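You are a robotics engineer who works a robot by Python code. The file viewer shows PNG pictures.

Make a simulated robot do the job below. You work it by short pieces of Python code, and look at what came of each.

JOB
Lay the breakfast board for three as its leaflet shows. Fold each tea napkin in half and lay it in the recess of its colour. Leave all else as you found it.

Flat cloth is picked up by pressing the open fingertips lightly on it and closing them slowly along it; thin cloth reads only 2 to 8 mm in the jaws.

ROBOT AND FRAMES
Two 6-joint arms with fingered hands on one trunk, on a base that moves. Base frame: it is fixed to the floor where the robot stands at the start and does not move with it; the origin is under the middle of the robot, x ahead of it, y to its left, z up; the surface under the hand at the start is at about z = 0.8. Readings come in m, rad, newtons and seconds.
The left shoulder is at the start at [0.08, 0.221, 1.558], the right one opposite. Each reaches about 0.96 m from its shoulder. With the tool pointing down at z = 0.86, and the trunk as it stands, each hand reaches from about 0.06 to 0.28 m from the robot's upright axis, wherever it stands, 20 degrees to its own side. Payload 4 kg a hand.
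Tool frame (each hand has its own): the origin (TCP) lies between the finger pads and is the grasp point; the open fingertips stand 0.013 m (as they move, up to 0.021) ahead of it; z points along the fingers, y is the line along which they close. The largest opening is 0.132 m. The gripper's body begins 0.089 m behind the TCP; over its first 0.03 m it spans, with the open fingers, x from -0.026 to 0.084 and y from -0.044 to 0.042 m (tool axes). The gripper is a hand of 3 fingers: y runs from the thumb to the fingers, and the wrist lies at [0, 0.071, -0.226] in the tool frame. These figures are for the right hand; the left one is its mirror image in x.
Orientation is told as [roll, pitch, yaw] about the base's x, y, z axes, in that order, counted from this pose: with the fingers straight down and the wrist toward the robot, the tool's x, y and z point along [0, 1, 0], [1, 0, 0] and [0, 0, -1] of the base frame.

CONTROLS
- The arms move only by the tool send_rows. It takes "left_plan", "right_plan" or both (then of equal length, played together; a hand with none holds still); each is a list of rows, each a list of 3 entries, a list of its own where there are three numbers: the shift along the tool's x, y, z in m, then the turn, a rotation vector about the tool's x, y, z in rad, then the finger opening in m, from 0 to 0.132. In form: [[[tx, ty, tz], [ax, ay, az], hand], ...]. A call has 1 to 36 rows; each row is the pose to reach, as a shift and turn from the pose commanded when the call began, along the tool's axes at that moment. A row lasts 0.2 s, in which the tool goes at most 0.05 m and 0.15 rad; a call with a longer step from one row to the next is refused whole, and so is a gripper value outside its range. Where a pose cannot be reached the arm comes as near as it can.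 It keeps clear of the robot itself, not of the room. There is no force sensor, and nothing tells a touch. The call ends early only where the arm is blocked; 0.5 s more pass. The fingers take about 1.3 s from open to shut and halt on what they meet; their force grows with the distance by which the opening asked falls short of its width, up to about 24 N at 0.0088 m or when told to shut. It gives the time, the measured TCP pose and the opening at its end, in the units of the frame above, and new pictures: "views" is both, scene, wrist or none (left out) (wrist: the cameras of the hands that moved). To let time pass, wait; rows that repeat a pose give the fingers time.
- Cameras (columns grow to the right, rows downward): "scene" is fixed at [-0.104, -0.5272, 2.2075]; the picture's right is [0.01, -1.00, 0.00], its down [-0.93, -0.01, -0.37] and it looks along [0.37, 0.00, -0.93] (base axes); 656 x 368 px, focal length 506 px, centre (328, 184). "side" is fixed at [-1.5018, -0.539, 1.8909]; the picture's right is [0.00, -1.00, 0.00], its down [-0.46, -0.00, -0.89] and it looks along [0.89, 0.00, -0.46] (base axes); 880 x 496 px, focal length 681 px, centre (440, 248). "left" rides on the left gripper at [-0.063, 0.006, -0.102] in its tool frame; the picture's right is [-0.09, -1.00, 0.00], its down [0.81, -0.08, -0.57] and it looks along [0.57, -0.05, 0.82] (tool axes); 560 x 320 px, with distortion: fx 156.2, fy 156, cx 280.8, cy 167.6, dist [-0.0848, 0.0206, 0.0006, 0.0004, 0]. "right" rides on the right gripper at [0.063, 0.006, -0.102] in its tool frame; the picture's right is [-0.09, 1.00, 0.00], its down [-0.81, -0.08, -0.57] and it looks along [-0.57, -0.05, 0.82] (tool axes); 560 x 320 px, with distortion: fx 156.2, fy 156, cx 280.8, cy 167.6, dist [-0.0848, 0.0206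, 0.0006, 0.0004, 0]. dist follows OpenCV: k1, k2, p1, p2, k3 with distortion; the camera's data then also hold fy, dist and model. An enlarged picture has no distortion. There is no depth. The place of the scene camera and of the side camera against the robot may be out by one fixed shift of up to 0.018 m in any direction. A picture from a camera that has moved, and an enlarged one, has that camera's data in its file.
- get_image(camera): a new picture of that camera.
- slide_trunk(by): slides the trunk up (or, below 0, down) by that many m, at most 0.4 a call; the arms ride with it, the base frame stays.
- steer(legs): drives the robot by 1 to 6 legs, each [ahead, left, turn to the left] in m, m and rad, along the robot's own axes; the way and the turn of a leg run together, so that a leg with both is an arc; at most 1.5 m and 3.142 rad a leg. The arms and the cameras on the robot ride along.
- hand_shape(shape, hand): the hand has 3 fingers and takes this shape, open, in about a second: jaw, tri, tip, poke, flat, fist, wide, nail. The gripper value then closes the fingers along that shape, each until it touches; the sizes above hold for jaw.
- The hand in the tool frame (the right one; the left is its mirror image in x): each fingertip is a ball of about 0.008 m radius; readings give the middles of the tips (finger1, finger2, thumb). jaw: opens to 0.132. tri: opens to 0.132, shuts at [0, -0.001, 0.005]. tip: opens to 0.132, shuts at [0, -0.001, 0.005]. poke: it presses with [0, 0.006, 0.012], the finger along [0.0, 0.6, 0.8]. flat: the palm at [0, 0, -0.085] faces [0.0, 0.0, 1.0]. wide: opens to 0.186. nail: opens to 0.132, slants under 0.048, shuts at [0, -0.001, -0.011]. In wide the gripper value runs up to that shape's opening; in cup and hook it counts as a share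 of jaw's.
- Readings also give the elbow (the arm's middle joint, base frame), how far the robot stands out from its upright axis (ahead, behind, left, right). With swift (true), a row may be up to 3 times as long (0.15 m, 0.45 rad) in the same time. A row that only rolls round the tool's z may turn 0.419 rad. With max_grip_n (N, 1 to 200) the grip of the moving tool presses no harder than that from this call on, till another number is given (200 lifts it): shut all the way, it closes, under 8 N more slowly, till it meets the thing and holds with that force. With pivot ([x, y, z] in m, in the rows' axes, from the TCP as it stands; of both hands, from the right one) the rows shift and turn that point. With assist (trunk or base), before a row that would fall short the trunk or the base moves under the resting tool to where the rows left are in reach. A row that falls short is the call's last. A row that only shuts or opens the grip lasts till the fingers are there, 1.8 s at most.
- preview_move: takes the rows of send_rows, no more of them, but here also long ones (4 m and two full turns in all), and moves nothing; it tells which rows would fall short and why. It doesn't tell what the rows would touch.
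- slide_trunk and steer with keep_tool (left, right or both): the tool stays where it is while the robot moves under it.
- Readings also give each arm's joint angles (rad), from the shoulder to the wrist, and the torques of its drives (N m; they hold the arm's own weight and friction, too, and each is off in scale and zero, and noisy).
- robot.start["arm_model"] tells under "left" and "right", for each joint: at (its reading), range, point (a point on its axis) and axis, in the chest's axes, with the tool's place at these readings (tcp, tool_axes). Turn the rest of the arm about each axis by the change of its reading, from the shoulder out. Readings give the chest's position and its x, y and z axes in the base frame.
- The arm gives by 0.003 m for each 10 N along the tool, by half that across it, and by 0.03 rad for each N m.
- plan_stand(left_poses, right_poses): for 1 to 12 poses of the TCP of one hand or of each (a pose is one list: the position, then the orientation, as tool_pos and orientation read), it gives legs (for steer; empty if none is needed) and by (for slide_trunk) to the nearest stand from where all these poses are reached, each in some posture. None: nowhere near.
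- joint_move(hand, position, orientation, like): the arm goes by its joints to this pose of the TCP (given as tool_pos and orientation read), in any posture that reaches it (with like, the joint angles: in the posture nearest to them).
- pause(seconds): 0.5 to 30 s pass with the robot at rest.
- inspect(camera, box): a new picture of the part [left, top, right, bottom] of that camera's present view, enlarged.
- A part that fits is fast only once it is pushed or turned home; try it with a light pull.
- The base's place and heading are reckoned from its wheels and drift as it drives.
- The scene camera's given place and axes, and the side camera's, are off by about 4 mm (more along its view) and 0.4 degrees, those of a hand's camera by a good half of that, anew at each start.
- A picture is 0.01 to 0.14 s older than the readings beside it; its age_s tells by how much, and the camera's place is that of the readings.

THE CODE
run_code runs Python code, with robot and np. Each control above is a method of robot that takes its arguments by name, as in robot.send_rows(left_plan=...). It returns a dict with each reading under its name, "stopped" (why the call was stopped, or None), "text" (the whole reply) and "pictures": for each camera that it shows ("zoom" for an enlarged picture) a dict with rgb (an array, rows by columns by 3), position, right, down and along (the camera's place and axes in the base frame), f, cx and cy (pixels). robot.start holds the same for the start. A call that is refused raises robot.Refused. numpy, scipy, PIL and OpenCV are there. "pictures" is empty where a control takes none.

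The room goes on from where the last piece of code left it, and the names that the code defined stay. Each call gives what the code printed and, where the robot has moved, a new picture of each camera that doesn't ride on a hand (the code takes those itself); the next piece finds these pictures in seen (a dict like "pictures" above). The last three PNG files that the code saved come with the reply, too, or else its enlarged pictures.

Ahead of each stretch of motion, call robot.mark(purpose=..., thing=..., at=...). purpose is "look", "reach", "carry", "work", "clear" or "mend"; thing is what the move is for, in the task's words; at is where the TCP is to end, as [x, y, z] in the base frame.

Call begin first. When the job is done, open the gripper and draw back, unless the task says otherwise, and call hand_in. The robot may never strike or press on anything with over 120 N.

Request:
begin()

```text
The code runs in /workdir/runs/start0.
time: 0.0
left_tool_pos: [0.5625, -0.0799, 0.9856]
left_orientation: [0.002, 0.003, -0.002]
left_opening: 0.132
left_shape: jaw
left_fingertips: [[-0.012, 0.0732, 0.0054], [0.0118, 0.0746, 0.005], [0.0003, -0.0758, 0.0039]]
left_joint angles: [-0.499, 0.836, 0.0, 0.485, 0.335, -1.934, 0.518]
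left_joint torques: [-0.08, 23.14, -0.69, 5.93, 0.19, -0.54, -0.06]
left_elbow: [0.3457, 0.0757, 1.3344]
right_tool_pos: [0.5994, -0.2215, 0.9419]
right_orientation: [0.0, 0.001, -0.001]
right_opening: 0.132
right_shape: jaw
right_fingertips: [[0.011, 0.0747, 0.0047], [-0.0118, 0.0735, 0.0048], [0.0003, -0.0749, 0.0038]]
right_joint angles: [0.0, 0.677, 0.0, 0.649, 0.0, -2.023, 0.0]
right_joint torques: [-0.22, 28.61, 0.7, 5.96, 0.03, -0.76, 0.11]
right_elbow: [0.3458, -0.22, 1.2911]
trunk travel left (down, up): [-0.811, 0.029]
robot x, y, heading: [0.0033, 0.0003, -0.003]
stands out: [0.726, 0.29, 0.317, 0.294]
chest position: [0.0052, -0.0004, 1.5588]
chest axes: [[1.0, 0.0, -0.0035], [0.0, 1.0, 0.0009], [0.0035, -0.0009, 1.0]]
at 0 s; pictures: scene, side
```

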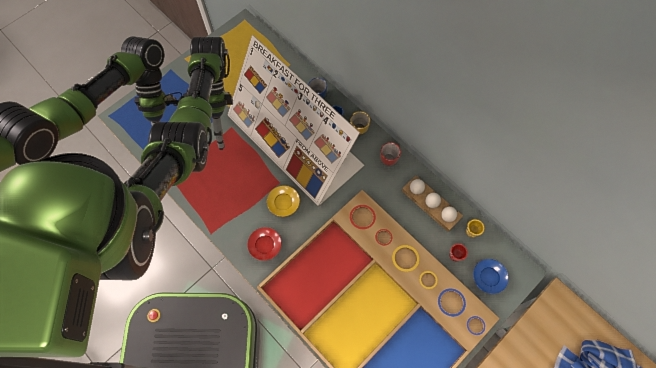

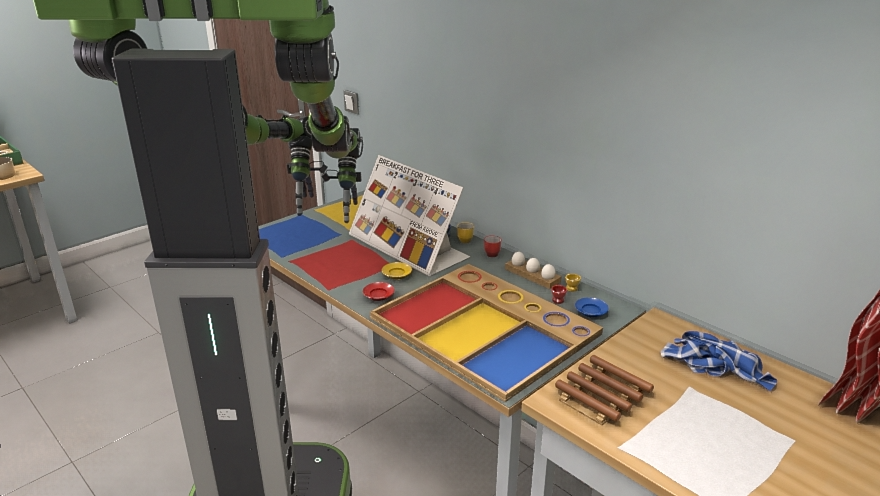

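```python
from PIL import Image
import cv2
print(robot.start.keys())
print(robot.start['arm_model'])
def save(p,name):
    Image.fromarray(p['rgb']).save(name)
r=robot.inspect(camera='side',box=[340,145,480,285]); print(r['text']); save(r['pictures']['zoom'],'a.png')
r=robot.inspect(camera='scene',box=[220,30,370,210]); save(r['pictures']['zoom'],'b.png')
r=robot.inspect(camera='scene',box=[300,60,530,300]); save(r['pictures']['zoom'],'c.png')
print({k:v for k,v in r['pictures']['zoom'].items() if k!='rgb'}, r['pictures']['zoom']['rgb'].shape)
```

```text
dict_keys(['stopped', 'text', 'time', 'left_tool_pos', 'left_orientation', 'left_opening', 'left_shape', 'left_fingertips', 'left_joint angles', 'left_joint torques', 'left_elbow', 'right_tool_pos', 'right_orientation', 'right_opening', 'right_shape', 'right_fingertips', 'right_joint angles', 'right_joint torques', 'right_elbow', 'trunk travel left (down, up)', 'robot x, y, heading', 'stands out', 'chest position', 'chest axes', 'pictures', 'arm_model'])
{'left': {'at': [-0.49934, 0.83584, 0.0, 0.48468, 0.33423, -1.93382, 0.51924], 'range': [[-1.8675, 1.8675], [-1.15192, 2.16421], [0.0, 0.0], [0.03491, 2.56563], [-2.86234, 2.86234], [-2.00713, 2.00713], [-3.00197, 3.00197]], 'point': [[0.0741, 0.2223, 0.1038], [0.0745, 0.2222, 0.0002], [0.148, 0.1822, -0.0749], [0.3418, 0.0766, -0.222], [0.4269, 0.0303, -0.2856], [0.6249, -0.0777, -0.3424], [0.5802, -0.0777, -0.3963]], 'axis': [[-0.0035, 0.0009, 1.0], [-0.4789, -0.8779, -0.0009], [0.0, 0.0, 0.0], [-0.4789, -0.8779, -0.0009], [-0.8514, 0.4642, 0.2443], [-0.3821, -0.8679, 0.3173], [0.6383, 0.0004, 0.7698]], 'slides': [False, False, False, False, False, False, False], 'tcp': [0.5555, -0.0778, -0.5684], 'tool_axes': [[0.0002, 1.0, -0.0007], [1.0, -0.0002, 0.0058], [0.0058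, -0.0007, -1.0]]}, 'right': {'at': [0.0, 0.67701, 0.0, 0.64996, 0.0, -2.02266, 0.0], 'range': [[-1.8675, 1.8675], [-1.15192, 2.16421], [0.0, 0.0], [0.03491, 2.56563], [-2.86234, 2.86234], [-2.00713, 2.00713], [-3.00197, 3.00197]], 'point': [[0.0741, -0.2194, 0.1042], [0.0745, -0.2194, 0.0006], [0.1453, -0.2195, -0.0868], [0.34, -0.2197, -0.267], [0.4372, -0.2198, -0.3299], [0.6631, -0.2198, -0.3852], [0.6184, -0.2199, -0.4391]], 'axis': [[0.0035, -0.0009, -1.0], [-0.0001, -1.0, 0.0009], [0.0, 0.0, 0.0], [-0.0001, -1.0, 0.0009], [0.9713, -0.0003, -0.238], [0.0, -1.0, 0.001], [-0.6383, -0.0007, -0.7698]], 'slides': [False, False, False, False, False, False, False], 'tcp': [0.5937, -0.22, -0.6113], 'tool_axes': [[0.0001, 1.0, -0.001], [1.0, -0.0001, 0.0058], [0.0058, -0.001, -1.0]]}}
3.54 times; it has an f, cx and cy of its own
{'position': array([-0.104 , -0.5272,  2.2075]), 'right': array([ 0.0109, -0.9999,  0.    ]), 'down': array([-0.927 , -0.0101, -0.3748]), 'along': array([ 0.3748,  0.0041, -0.9271]), 'f': 775.2, 'cx': 194.6, 'cy': 190.1, 'age_s': 0.098} (368, 656, 3)
at 0 s; pictures: a.png, b.png, c.png
```

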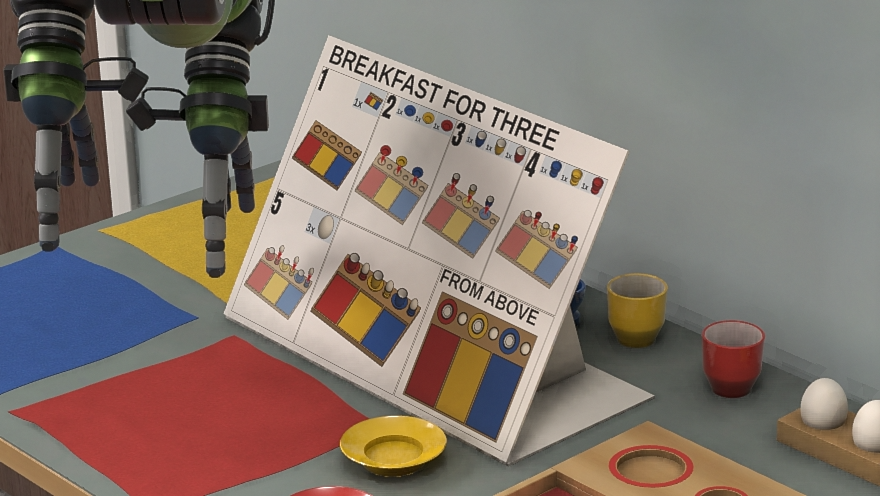

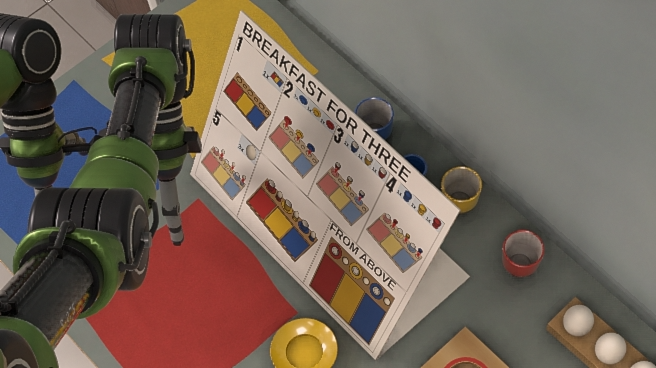

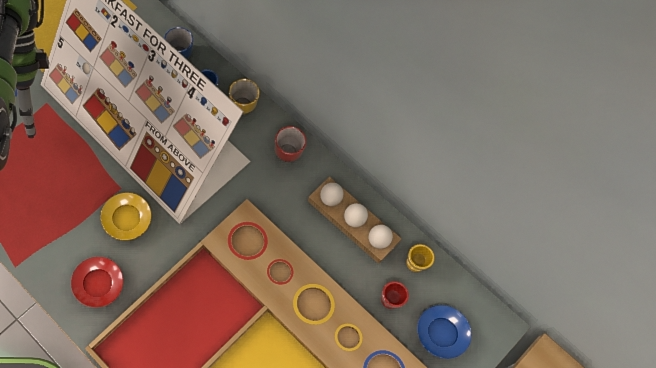

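```python
r=robot.inspect(camera='side',box=[355,160,425,220]); print(r['text']); save(r['pictures']['zoom'],'a.png')
r=robot.inspect(camera='side',box=[400,175,470,235]); save(r['pictures']['zoom'],'b.png')
r=robot.inspect(camera='side',box=[345,205,445,275]); save(r['pictures']['zoom'],'c.png')
```

```text
8.27 times; it has an f, cx and cy of its own
at 0 s; pictures: a.png, b.png, c.png
```

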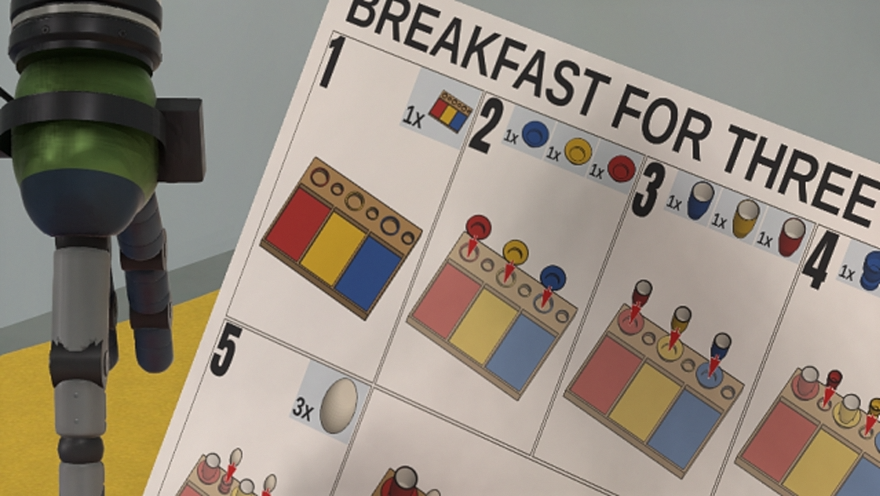

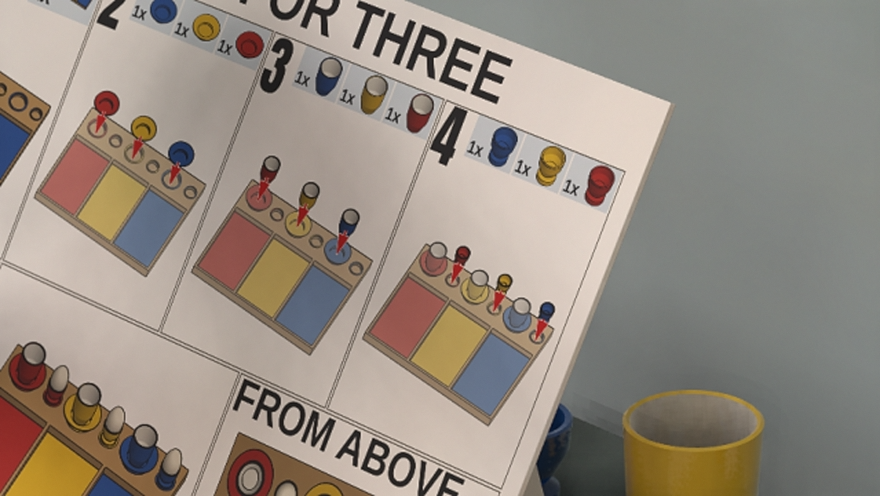

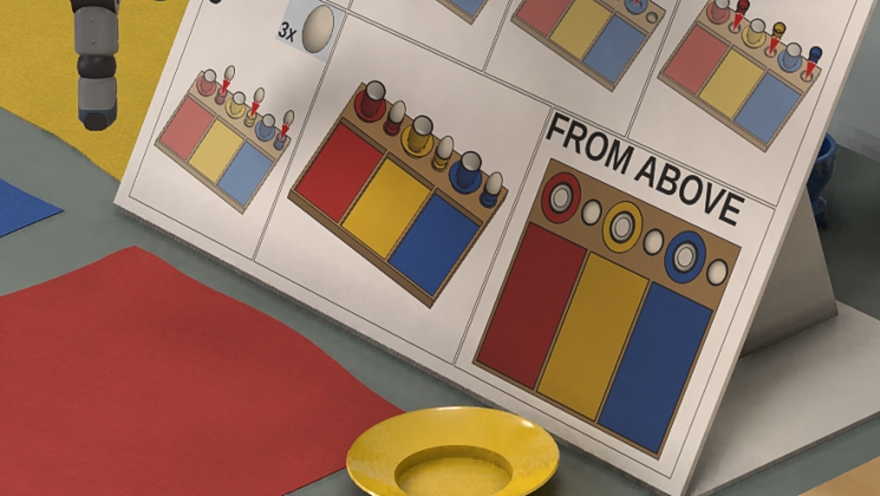

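```python
import pickle
def ray(p,u,v):
    d=p['along']+p['right']*(u-p['cx'])/p['f']+p['down']*(v-p['cy'])/p['f']
    return np.array(p['position']),d/np.linalg.norm(d)
def onz(p,u,v,z):
    o,d=ray(p,u,v); return o+d*(z-o[2])/d[2]
def proj(p,X):
    X=np.asarray(X,float)-p['position']
    z=X@p['along']; return np.stack([p['cx']+p['f']*(X@p['right'])/z, p['cy']+p['f']*(X@p['down'])/z],-1)
def tri(*rs):
    A=np.zeros((3,3));b=np.zeros(3)
    for o,d in rs:
        M=np.eye(3)-np.outer(d,d);A+=M;b+=M@o
    X=np.linalg.solve(A,b)
    return X,[float(np.linalg.norm(np.cross(X-o,d))) for o,d in rs]
def zoom(cam,box,name=None):
    p=robot.inspect(camera=cam,box=[int(b) for b in box])['pictures']['zoom']
    if name: save(p,name)
    return p
np.set_printoptions(precision=4,suppress=True)
for c in ['scene','side']:
    print({k:v for k,v in robot.start['pictures'][c].items() if k!='rgb'})
Z1=zoom('scene',[235,180,415,290],'a.png')
Z2=zoom('side',[355,255,535,355],'b.png')
Z3=zoom('side',[480,240,660,340],'c.png')
for Z in (Z1,Z2,Z3): print({k:v for k,v in Z.items() if k!='rgb'})
```

```text
{'position': array([-0.104 , -0.5272,  2.2075]), 'right': array([ 0.0109, -0.9999,  0.    ]), 'down': array([-0.927 , -0.0101, -0.3748]), 'along': array([ 0.3748,  0.0041, -0.9271]), 'f': 505.5, 'cx': 328.0, 'cy': 184.0, 'age_s': 0.098}
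{'position': array([-1.5018, -0.539 ,  1.8909]), 'right': array([ 0.0044, -1.    ,  0.    ]), 'down': array([-0.4554, -0.002 , -0.8903]), 'along': array([ 0.8903,  0.0039, -0.4554]), 'f': 681.4, 'cx': 440.0, 'cy': 248.0, 'age_s': 0.095}
{'position': array([-0.104 , -0.5272,  2.2075]), 'right': array([ 0.0109, -0.9999,  0.    ]), 'down': array([-0.927 , -0.0101, -0.3748]), 'along': array([ 0.3748,  0.0041, -0.9271]), 'f': 1691.2, 'cx': 338.0, 'cy': 13.4, 'age_s': 0.098}
{'position': array([-1.5018, -0.539 ,  1.8909]), 'right': array([ 0.0044, -1.    ,  0.    ]), 'down': array([-0.4554, -0.002 , -0.8903]), 'along': array([ 0.8903,  0.0039, -0.4554]), 'f': 3331.2, 'cx': 415.6, 'cy': -30.7, 'age_s': 0.095}
{'position': array([-1.5018, -0.539 ,  1.8909]), 'right': array([ 0.0044, -1.    ,  0.    ]), 'down': array([-0.4554, -0.002 , -0.8903]), 'along': array([ 0.8903,  0.0039, -0.4554]), 'f': 3331.2, 'cx': -195.6, 'cy': 42.7, 'age_s': 0.095}
at 0 s; pictures: a.png, b.png, c.png
```

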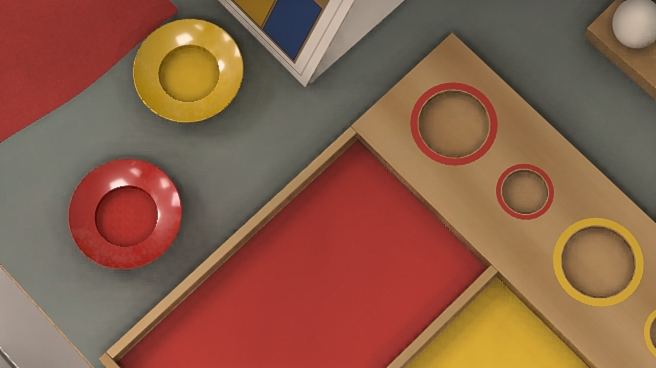

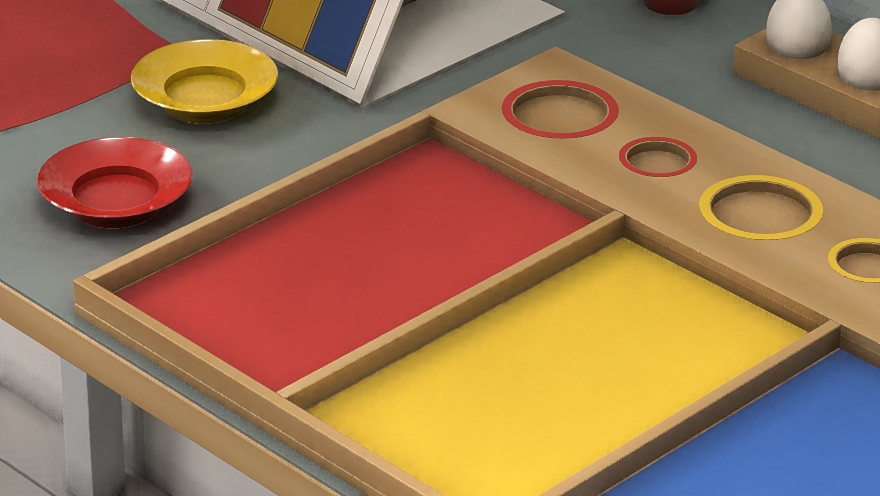

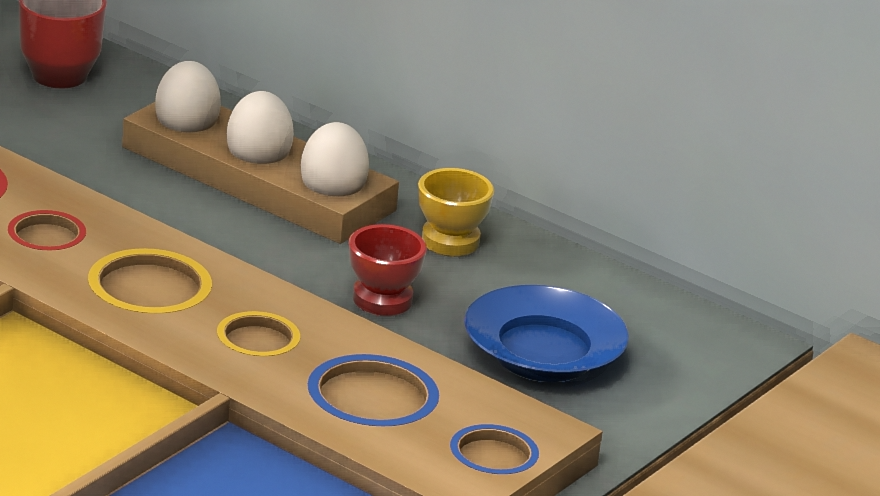

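```python
for n,a,b in [('board far left',(452,33),(556,47)),('near left',(100,357),(75,278)),('ringR',(454,124),(560.5,108.5)),('ringr',(525,191.5),(658,157)),('ringY',(598.5,261.5),(761,207)),('sauc red',(125.5,214),(115,177)),('sauc yel',(188,70.5),(204.5,76)),('leaf corner',(306,86),(363,106))]:
    print(n,tri(ray(Z1,*a),ray(Z2,*b)))
def ortho(p,z,c,ang,size,res=0.001):
    # picture up = direction ang ; right = ang-90
    f=np.array([np.cos(ang),np.sin(ang)]); r=np.array([np.sin(ang),-np.cos(ang)])
    W,H=int(size[0]/res),int(size[1]/res)
    uu,vv=np.meshgrid(np.arange(W),np.arange(H))
    XY=np.array(c)+((uu-W/2)*res)[...,None]*r+((H/2-vv)*res)[...,None]*f
    X=np.concatenate([XY,np.full((H,W,1),z)],-1)
    uv=proj(p,X).astype(np.float32)
    return cv2.remap(p['rgb'],uv[...,0]-0.5,uv[...,1]-0.5,cv2.INTER_CUBIC)
S0=robot.start['pictures']['scene']; D0=robot.start['pictures']['side']
for a in [(246,9),(98,116),(545,278)]: print(onz(S0,*a,0.8))
```

```text
board far left (array([ 0.4294, -0.6215,  0.8457]), [0.0015641133673333961, 0.0015641133673329956])
near left (array([ 0.1473, -0.333 ,  0.8444]), [0.00018593070607111675, 0.00018593070607109613])
ringR (array([ 0.3466, -0.6218,  0.846 ]), [0.0013802667494189705, 0.001380266749418885])
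ringr (array([ 0.2886, -0.6803,  0.8443]), [0.0014651269453689413, 0.0014651269453689027])
ringY (array([ 0.23  , -0.7391,  0.8436]), [0.0015857271641342538, 0.0015857271641339964])
sauc red (array([ 0.2662, -0.3463,  0.8424]), [0.0002620761421771665, 0.0002620761421771143])
sauc yel (array([ 0.3932, -0.3933,  0.8434]), [0.0002540576926841815, 0.00025405769268419307])
leaf corner (array([ 0.3868, -0.4953,  0.8249]), [0.0012090862288943011, 0.001209086228894435])
[ 1.121  -0.2275  0.8   ]
[0.69  0.212 0.8  ]
[ 0.1884 -1.1302  0.8   ]
at 0 s; pictures: none, as the robot has not moved
```

```python
from scipy.spatial.transform import Rotation as Rot
R0=np.array([[0,1,0],[1,0,0],[0,0,-1]],float).T
def Rof(o): return Rot.from_euler('xyz',o).as_matrix()@R0
def oof(R): return Rot.from_matrix(R@R0.T).as_euler('xyz')
st=robot.start
tips={}
for h in ['left','right']:
    tips[h]=np.array(st[h+'_tool_pos'])+np.array(st[h+'_fingertips'])@Rof(st[h+'_orientation']).T
    print(h,tips[h])
def marks(p,pts,name,scale=1):
    im=p['rgb'].copy()
    if scale!=1: im=cv2.resize(im,None,fx=scale,fy=scale,interpolation=cv2.INTER_CUBIC)
    for q in proj(p,np.array(pts)).reshape(-1,2):
        cv2.drawMarker(im,(int(round(q[0]*scale-.5)),int(round(q[1]*scale-.5))),(0,255,255),cv2.MARKER_CROSS,9,1)
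    Image.fromarray(im).save(name)
Za=zoom('side',[280,170,400,240]); marks(Za,np.vstack([tips['left'],tips['right']]),'a.png')
Zb=zoom('scene',[140,95,250,160]); marks(Zb,np.vstack([tips['left'],tips['right']]),'b.png',1.5)
print(proj(Za,np.vstack([tips['left'],tips['right']])));print(proj(Zb,np.vstack([tips['left'],tips['right']]))*1.5)
L0=robot.get_image(camera='left')['pictures']['left'];Rr0=robot.get_image(camera='right')['pictures']['right']
Image.fromarray(cv2.resize(np.vstack([L0['rgb'],Rr0['rgb']]),None,fx=1.6,fy=1.6,interpolation=cv2.INTER_CUBIC)).save('c.png')
print({k:v for k,v in L0.items() if k!='rgb'})
```

```text
left [[ 0.6357 -0.092   0.98  ]
 [ 0.6371 -0.0682  0.9804]
 [ 0.4867 -0.0794  0.9819]]
right [[ 0.6741 -0.2106  0.9371]
 [ 0.6729 -0.2334  0.937 ]
 [ 0.5245 -0.2211  0.9382]]
[[237.8532 212.8456]
 [188.8249 210.7256]
 [152.9819 337.99  ]
 [499.8354 262.9212]
 [545.9253 264.1883]
 [482.4216 390.5535]]
[[327.6792  59.1127]
 [255.862   53.9256]
 [227.9518 462.9551]
 [722.0813  30.8384]
 [788.3275  34.7022]
 [712.8432 421.8854]]
{'position': array([ 0.5678, -0.1436,  1.0876]), 'right': array([-0.9956, -0.0935,  0.0013]), 'down': array([-0.0757,  0.8144,  0.5753]), 'along': array([-0.0548,  0.5727, -0.818 ]), 'f': 156.2, 'cx': 280.8, 'cy': 167.6, 'fy': 156.0, 'dist': array([-0.0848,  0.0206,  0.0006,  0.0004,  0.    ]), 'model': 'radial', 'age_s': 0.02}
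at 0 s; pictures: a.png, b.png, c.png
```

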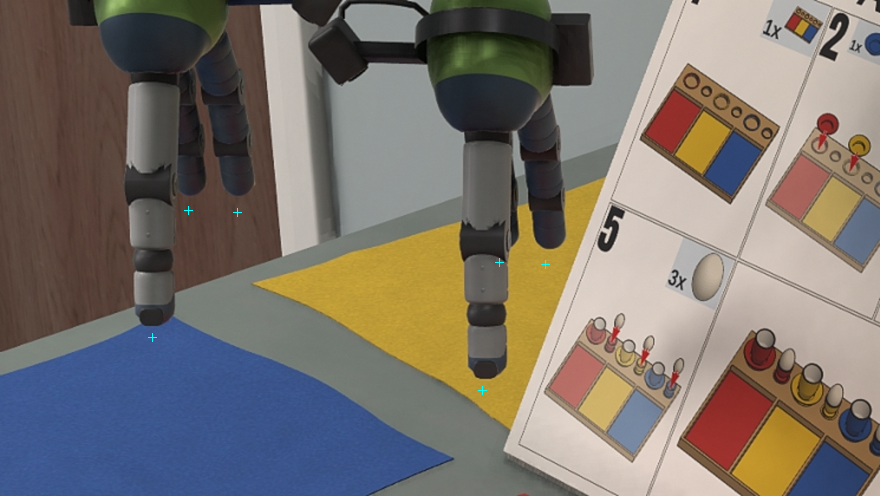

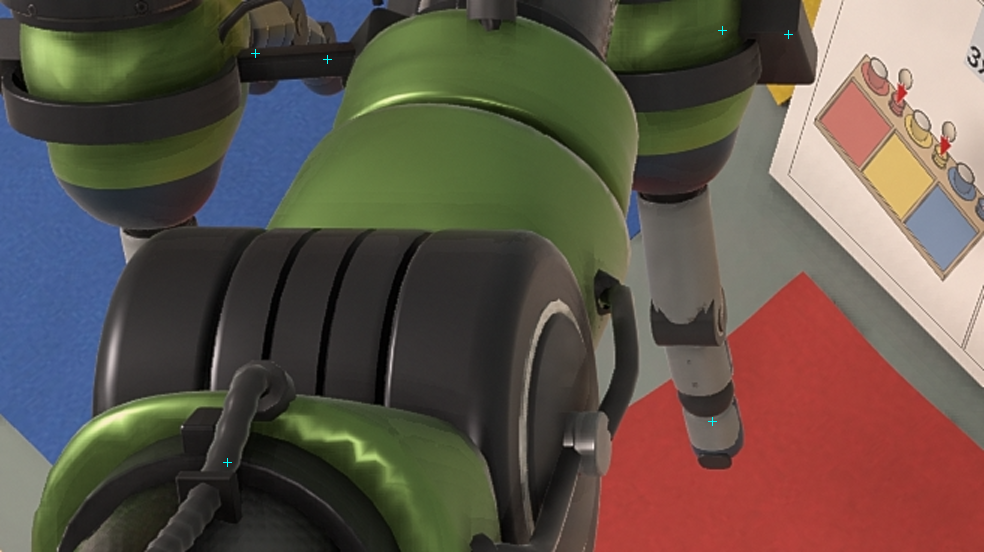

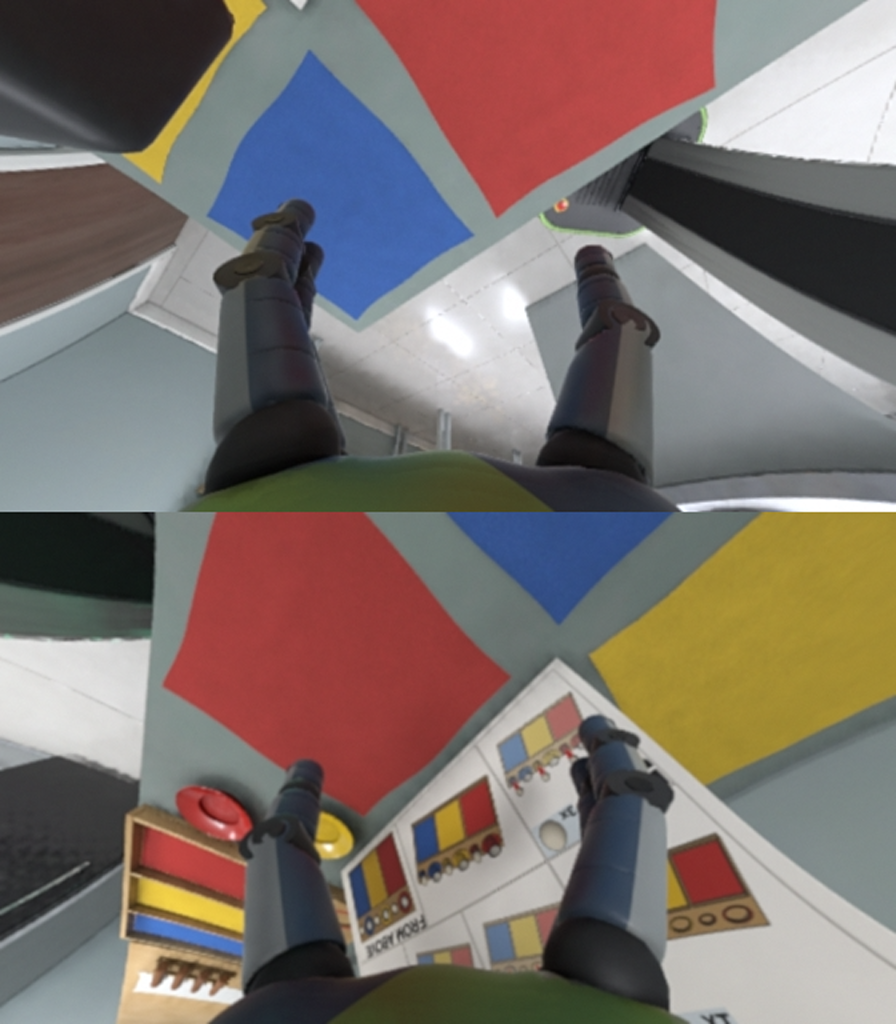

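```python
ZL=zoom('left',[110,0,470,210]); ZR=zoom('right',[60,10,480,260])
def grid(p,name,scale=1.0,step=50):
    im=p['rgb'].copy()
    if scale!=1: im=cv2.resize(im,None,fx=scale,fy=scale,interpolation=cv2.INTER_CUBIC)
    Image.fromarray(im).save(name)
grid(ZL,'a.png',2);grid(ZR,'b.png',2)
Zc=zoom('side',[250,190,420,300],'c.png')
for Z in (ZL,ZR): print({k:v for k,v in Z.items() if k!='rgb'},Z['rgb'].shape)
```

```text
{'position': array([ 0.5678, -0.1436,  1.0876]), 'right': array([-0.9956, -0.0935,  0.0013]), 'down': array([-0.0757,  0.8144,  0.5753]), 'along': array([-0.0548,  0.5727, -0.818 ]), 'f': 217.3, 'cx': 265.9, 'cy': 253.8, 'age_s': 0.02} (318, 560, 3)
{'position': array([ 0.6062, -0.1583,  1.0437]), 'right': array([ 0.9957, -0.0923, -0.0018]), 'down': array([-0.0745, -0.8148,  0.5749]), 'along': array([-0.0545, -0.5723, -0.8183]), 'f': 183.4, 'cx': 293.9, 'cy': 200.0, 'age_s': 0.037} (318, 560, 3)
at 0 s; pictures: a.png, b.png, c.png
```

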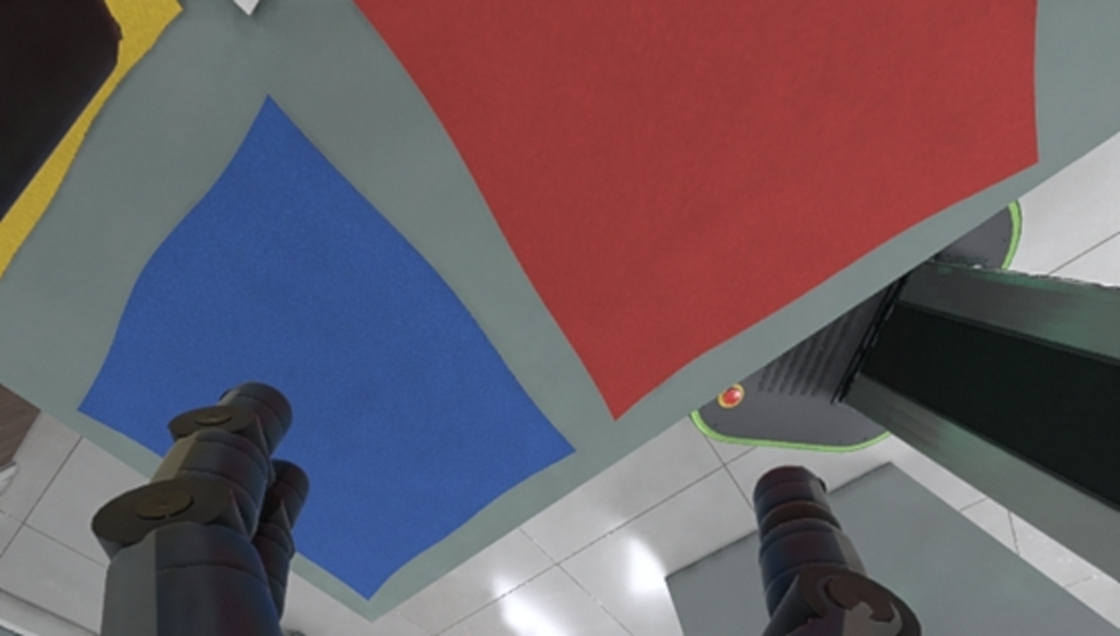

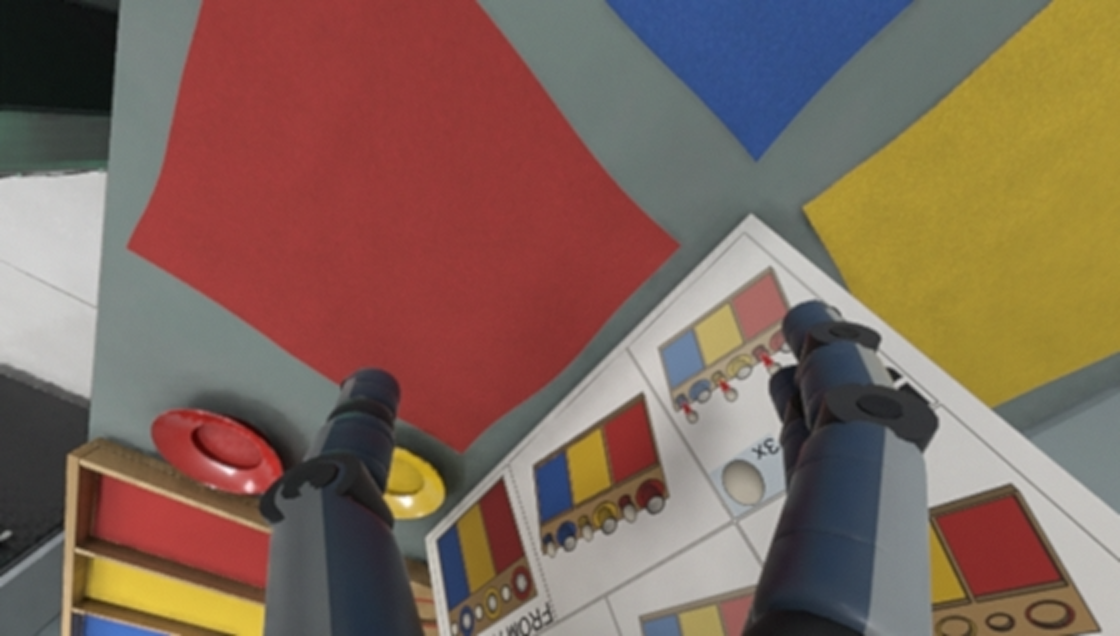

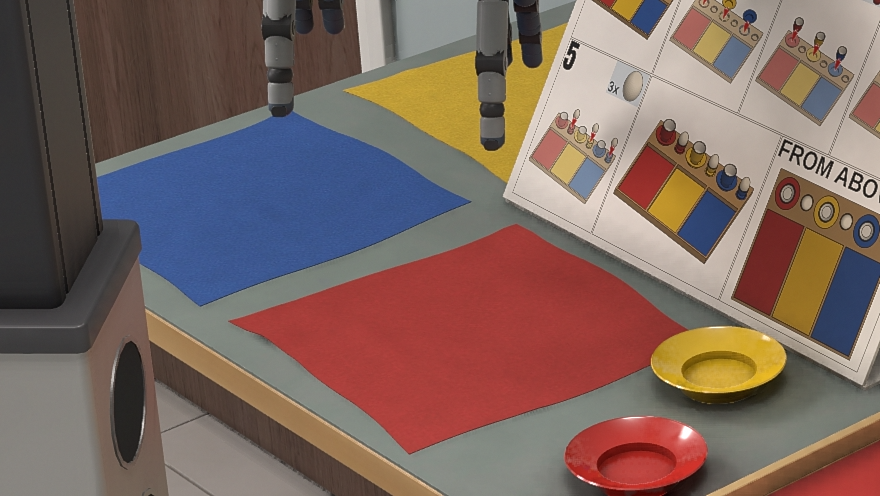

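```python
Zs1=zoom('scene',[85,5,295,125]); grid(Zs1,'a.png',2)
Zs2=zoom('scene',[150,120,360,240]); grid(Zs2,'b.png',2)
Zs3=zoom('scene',[355,160,565,345]); grid(Zs3,'c.png',2)
```

```text
at 0 s; pictures: a.png, b.png, c.png
```

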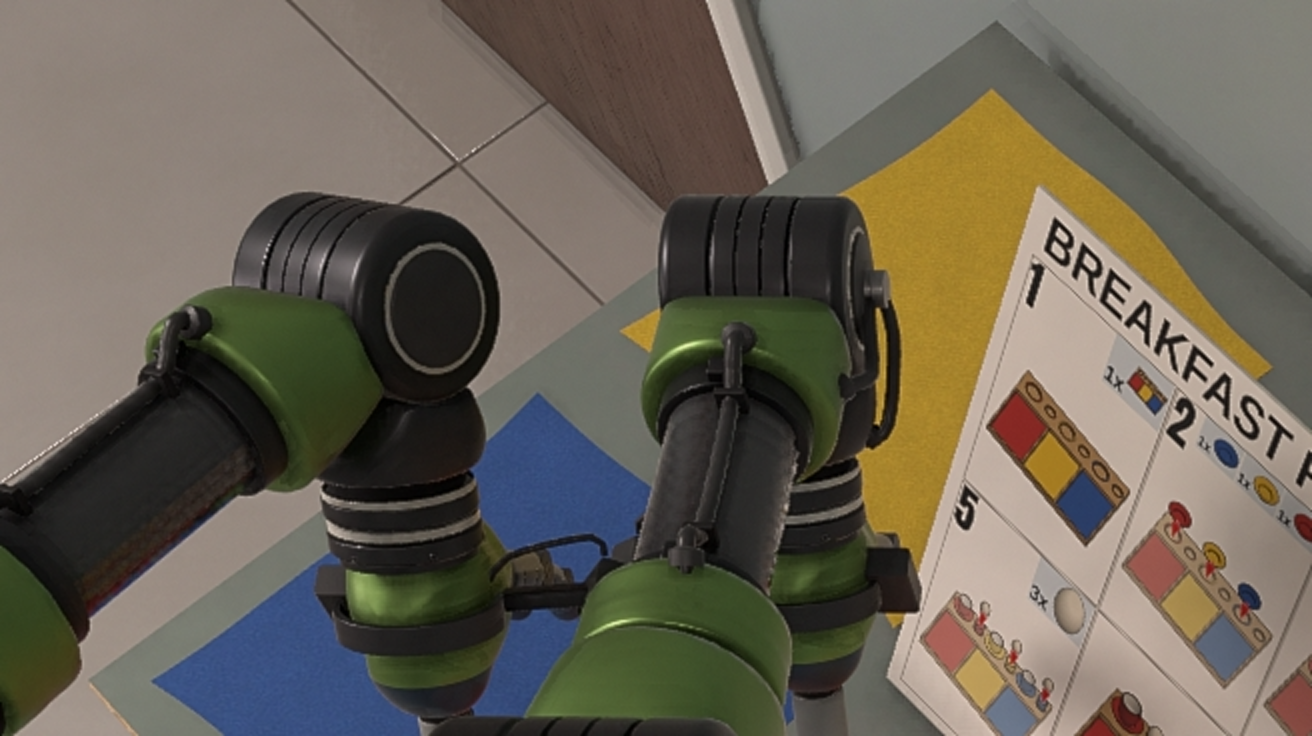

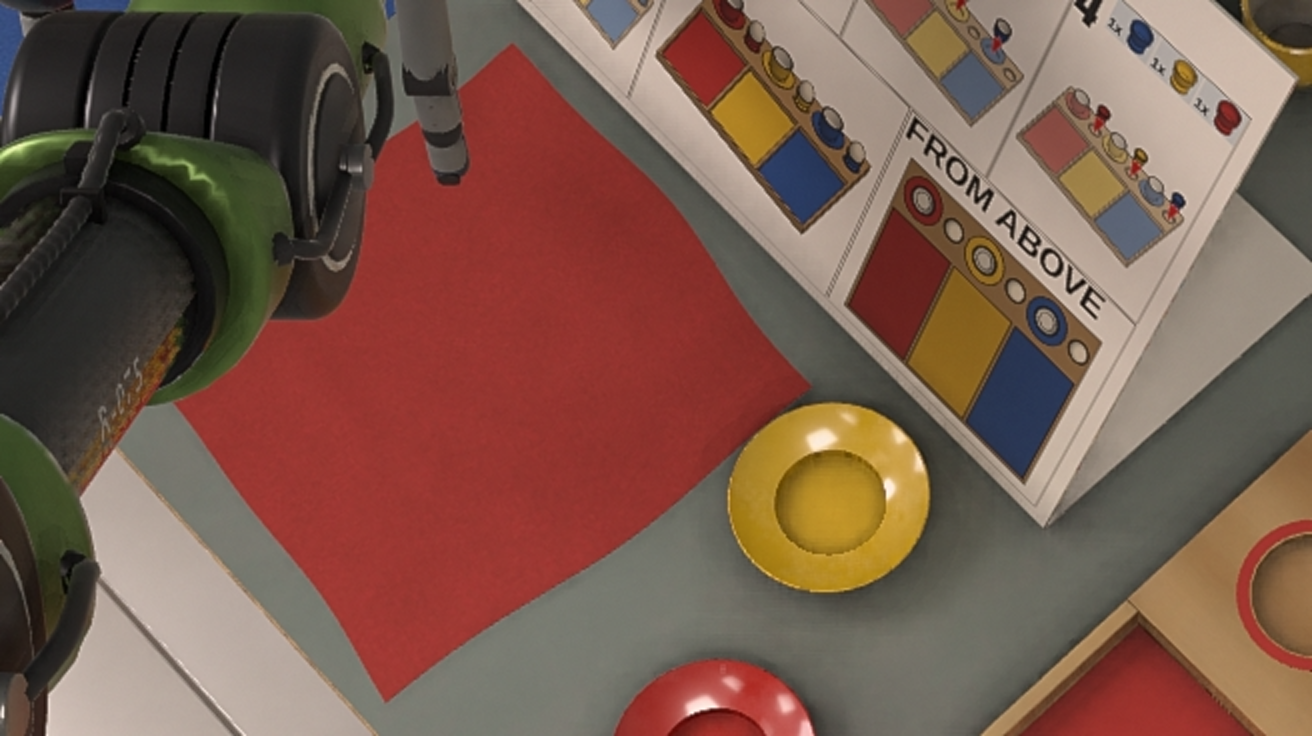

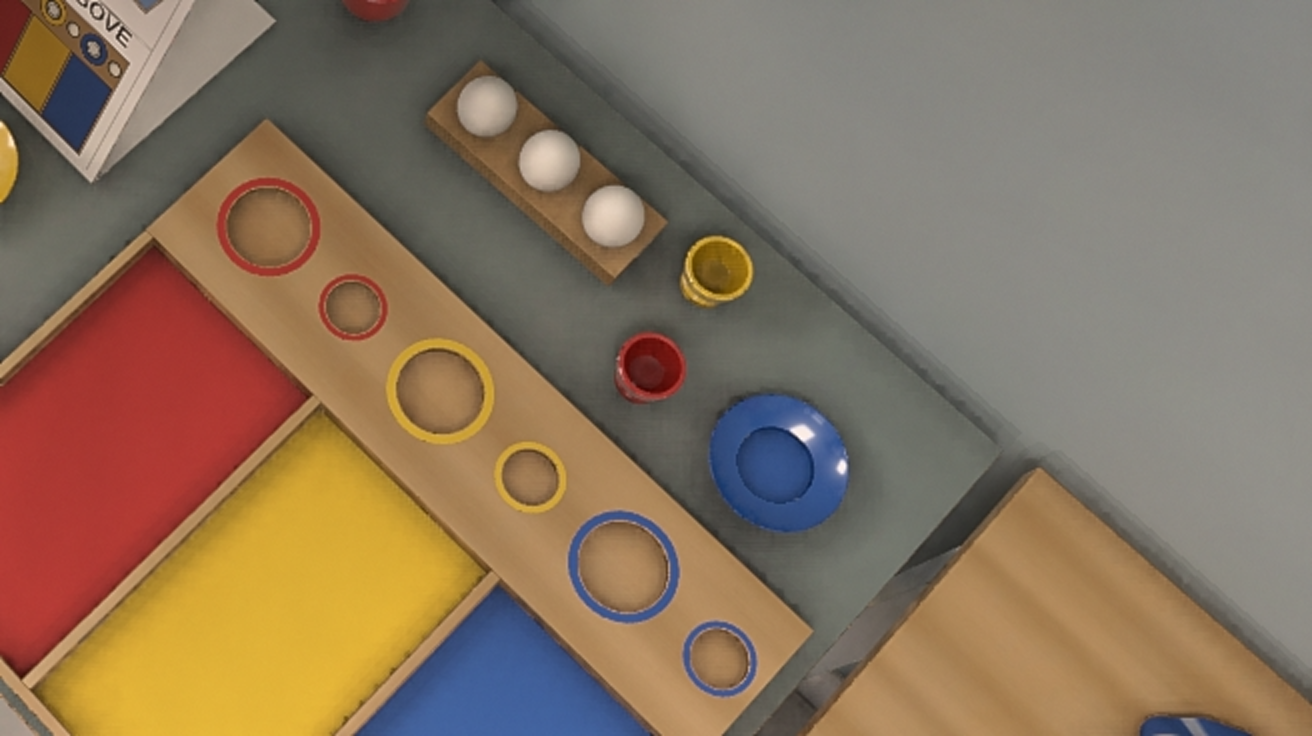

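```python
from scipy.optimize import least_squares
def h(a,b,s=2): return (a/s,b/s)
obsT={ # on table
'rA':[('left',ZL,h(616,421)),('side',Zc,(229,321))],
'rB':[('left',ZL,h(1039,162)),('right',ZR,h(127,247)),('side',Zc,(410,454)),('scene',Zs2,h(387,703))],
'rC':[('right',ZR,h(462,453)),('scene',Zs2,h(812,384))],
'rD':[('right',ZR,h(681,245)),('side',Zc,(517,224)),('scene',Zs2,h(514,43))],
'bC':[('left',ZL,h(268,94)),('right',ZR,h(757,162)),('side',Zc,(471,201))],
'bB':[('left',ZL,h(576,451)),('side',Zc,(200,306))],
'bA':[('left',ZL,h(369,601)),('scene',Zs1,h(152,681))],
'bD':[('left',ZL,h(78,409)),('scene',Zs1,h(539,392))],
'yA':[('scene',Zs1,h(620,331)),('side',Zc,(343,90))],
'yB':[('left',ZL,h(183,9)),('right',ZR,h(803,208))],
'tA':[('left',ZL,h(372,621)),('scene',Zs1,h(90,681))],
}
obsB={
'fl':[('scene',Z1,(452,33)),('side',Z2,(556,47))],
'nl':[('scene',Z1,(100,357)),('side',Z2,(75,278))],
'R':[('scene',Zs3,h(268.5,227)),('side',Z2,(560.5,108.5))],
'r':[('scene',Zs3,h(353,307)),('side',Z3,(47,230))],
'Y':[('scene',Zs3,h(440.5,391)),('side',Z3,(150,281))],
'y':[('scene',Zs3,h(530,477)),('side',Z3,(258.5,333))],
'B':[('scene',Zs3,h(623.5,566.5)),('side',Z3,(373.5,390))],
'b':[('scene',Zs3,h(720,658.5)),('side',Z3,(494.5,449))],
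'fr':[('scene',Zs3,h(812,629)),('side',Z3,(602,432))],
}
obsK=[(tips['left'][0],'side',Za,(238,180)),(tips['left'][1],'side',Za,(191,179)),(tips['left'][2],'side',Za,(154,308)),(tips['right'][1],'side',Za,(549,233)),(tips['right'][2],'side',Za,(487,361)),
(tips['right'][2],'scene',Zb,h(718,445,1.5)),(tips['left'][0],'scene',Zb,h(326,76,1.5)),(tips['left'][1],'scene',Zb,h(259,73,1.5))]
cams=['scene','side','left','right']
def corr(p,cam,C):
    t,w=C[cam]; A=np.array([p['right'],p['down'],p['along']]).T
    A2=A@Rot.from_rotvec(w).as_matrix()
    q=dict(p); q['position']=np.array(p['position'])+A@t; q['right'],q['down'],q['along']=A2.T
    return q
def axes(p): return np.array([p['right'],p['down'],p['along']]).T
def unpack(x):
    sh=x[:3]; C={}
    for i,c in enumerate(cams):
        t=x[3+6*i:6+6*i].copy(); w=x[6+6*i:9+6*i]
        if c=='scene': t=t+axes(S0).T@sh
        if c=='side': t=t+axes(D0).T@sh
        C[c]=(t,w)
    return C,x[27],x[28],x[29:].reshape(-1,2)
names=list(obsT)+list(obsB); allobs={**obsT,**obsB}
def res(x,verbose=False):
    C,zt,zb,P=unpack(x); r=list(x[:3]/0.012)
    for i,c in enumerate(cams):
        k=1 if i<2 else .6
        r+=list(x[3+6*i:6+6*i]/np.array([.003,.003,.005])/k)+list(x[6+6*i:9+6*i]/.005/k)
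    for n,xy in zip(names,P):
        X=[*xy,zt+.001 if n in obsT else zb]
        for c,p,uv in allobs[n]:
            e=proj(corr(p,c,C),X)-uv
            r+=list(e/(0.6 if c!='side' else 1.0))
            if verbose: print(n,c,e.round(1))
    for X,c,p,uv in obsK:
        e=proj(corr(p,c,C),X)-uv; r+=list(e/3)
        if verbose: print('tip',c,e.round(1))
    return np.array(r)
x0=np.concatenate([np.zeros(27),[.81,.83]]+[onz(allobs[n][0][1],*allobs[n][0][2],.81)[:2] for n in names])
sol=least_squares(res,x0,loss='soft_l1'); res(sol.x,True)
CAL,zt,zb,P=unpack(sol.x); print(sol.x[:3],CAL,zt,zb); print(dict(zip(names,P.round(4).tolist())))
cov=np.linalg.inv(sol.jac.T@sol.jac); print(np.sqrt(np.diag(cov))[27:])
```

```text
rA left [-0.1  0. ]
rA side [0.1 0.4]
rB left [-0.2 -0.1]
rB right [-0.3  0.1]
rB side [0.2 0.1]
rB scene [-0. -0.]
rC right [ 0.9 -0.2]
rC scene [-0.   0.3]
rD right [0.1 0.4]
rD side [-0.2 -0.1]
rD scene [-0.2  0. ]
bC left [0.1 0.2]
bC right [0.1 0.1]
bC side [0.4 0. ]
bB left [0.1 0.2]
bB side [ 0.2 -0.3]
bA left [-0.1 -0.2]
bA scene [-0.1  0. ]
bD left [-0.1 -0.2]
bD scene [-0.2  0.1]
yA scene [-0. -0.]
yA side [0. 0.]
yB left [-0.1 -0.2]
yB right [-0.2 -0.5]
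tA left [0.4 0.8]
tA scene [ 0.2 -0.2]
fl scene [0.2 0.2]
fl side [-0.5 -1. ]
nl scene [ 0.2 -0.1]
nl side [-0.3  0.2]
R scene [ 0.2 -0.1]
R side [-0.2  0.3]
r scene [0.1 0.1]
r side [-0.1 -0.1]
Y scene [-0.1  0.1]
Y side [ 0.1 -0.2]
y scene [ 0.1 -0.2]
y side [-0.1  0.6]
B scene [-0.  -0.1]
B side [0.  0.2]
b scene [-0.2 -0.2]
b side [0.3 0.5]
fr scene [0.1 0.4]
fr side [-0.1 -1. ]
tip side [1.9 1.3]
tip side [-0.5  0.1]
tip side [ 0.4 -1.3]
tip side [0.8 0.9]
tip side [-1.1 -0.4]
tip scene [-2.1 -3.5]
tip scene [ 1.6 -0. ]
tip scene [-1.8 -1.5]
[ 0.0082  0.0028 -0.0057] {'scene': (array([-0.0017, -0.0058,  0.0045]), array([0.0002, 0.    , 0.0005])), 'side': (array([-0.0041,  0.0025,  0.0142]), array([-0.0046,  0.0003, -0.0023])), 'left': (array([-0.0012,  0.0003, -0.0009]), array([-0.0012, -0.0044, -0.0011])), 'right': (array([ 0.0014,  0.0003, -0.0035]), array([ 0.0007,  0.0004, -0.002 ]))} 0.8000667027880559 0.8250535358881622
{'rA': [0.4989, -0.0222], 'rB': [0.3104, -0.1843], 'rC': [0.4738, -0.3765], 'rD': [0.661, -0.215], 'bC': [0.7011, -0.1741], 'bB': [0.5232, 0.0043], 'bA': [0.6962, 0.1811], 'bD': [0.8754, 0.0037], 'yA': [0.9153, -0.0354], 'yB': [0.732, -0.1995], 'tA': [0.6961, 0.2129], 'fl': [0.4438, -0.6197], 'nl': [0.1579, -0.329], 'R': [0.3602, -0.62], 'r': [0.3009, -0.679], 'Y': [0.2407, -0.738], 'y': [0.1815, -0.7969], 'B': [0.1213, -0.8561], 'b': [0.0618, -0.9152], 'fr': [0.0807, -0.9789]}
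[0.0013 0.0016 0.0015 0.001  0.0016 0.0009 0.0016 0.0013 0.0015 0.0008
 0.0016 0.0008 0.0015 0.0011 0.0018 0.0018 0.0024 0.0013 0.0026 0.0012
 0.0017 0.0009 0.0018 0.002  0.002  0.002  0.0023 0.0014 0.0022 0.0021
 0.0023 0.0023 0.0025 0.0025 0.0027 0.0027 0.0029 0.003  0.0031 0.0032
 0.0032 0.0034]
at 0 s; pictures: none, as the robot has not moved
```

```python
def cz(cam,box): return corr(zoom(cam,box),cam,CAL)
def zat(cam,X,w=None,base=None):
    p=base or robot.get_image(camera=cam)['pictures'][cam]
    c=proj(corr(p,cam,CAL),X); H,W=p['rgb'].shape[:2]
    w=w or W/6; hh=w*H/W
    l=min(max(c[0]-w/2,0),W-w); t=min(max(c[1]-hh/2,0),H-hh)
    return cz(cam,[l,t,l+w,t+hh])
Ca=cz('side',[430,210,540,272]); Cb=cz('scene',[300,68,410,175])
grid(Ca,'a.png',1.5); grid(Cb,'b.png',2.5)
Cc=cz('side',[355,253,435,305]); grid(Cc,'c.png',1.5)
```

```text
at 0 s; pictures: a.png, b.png, c.png
```

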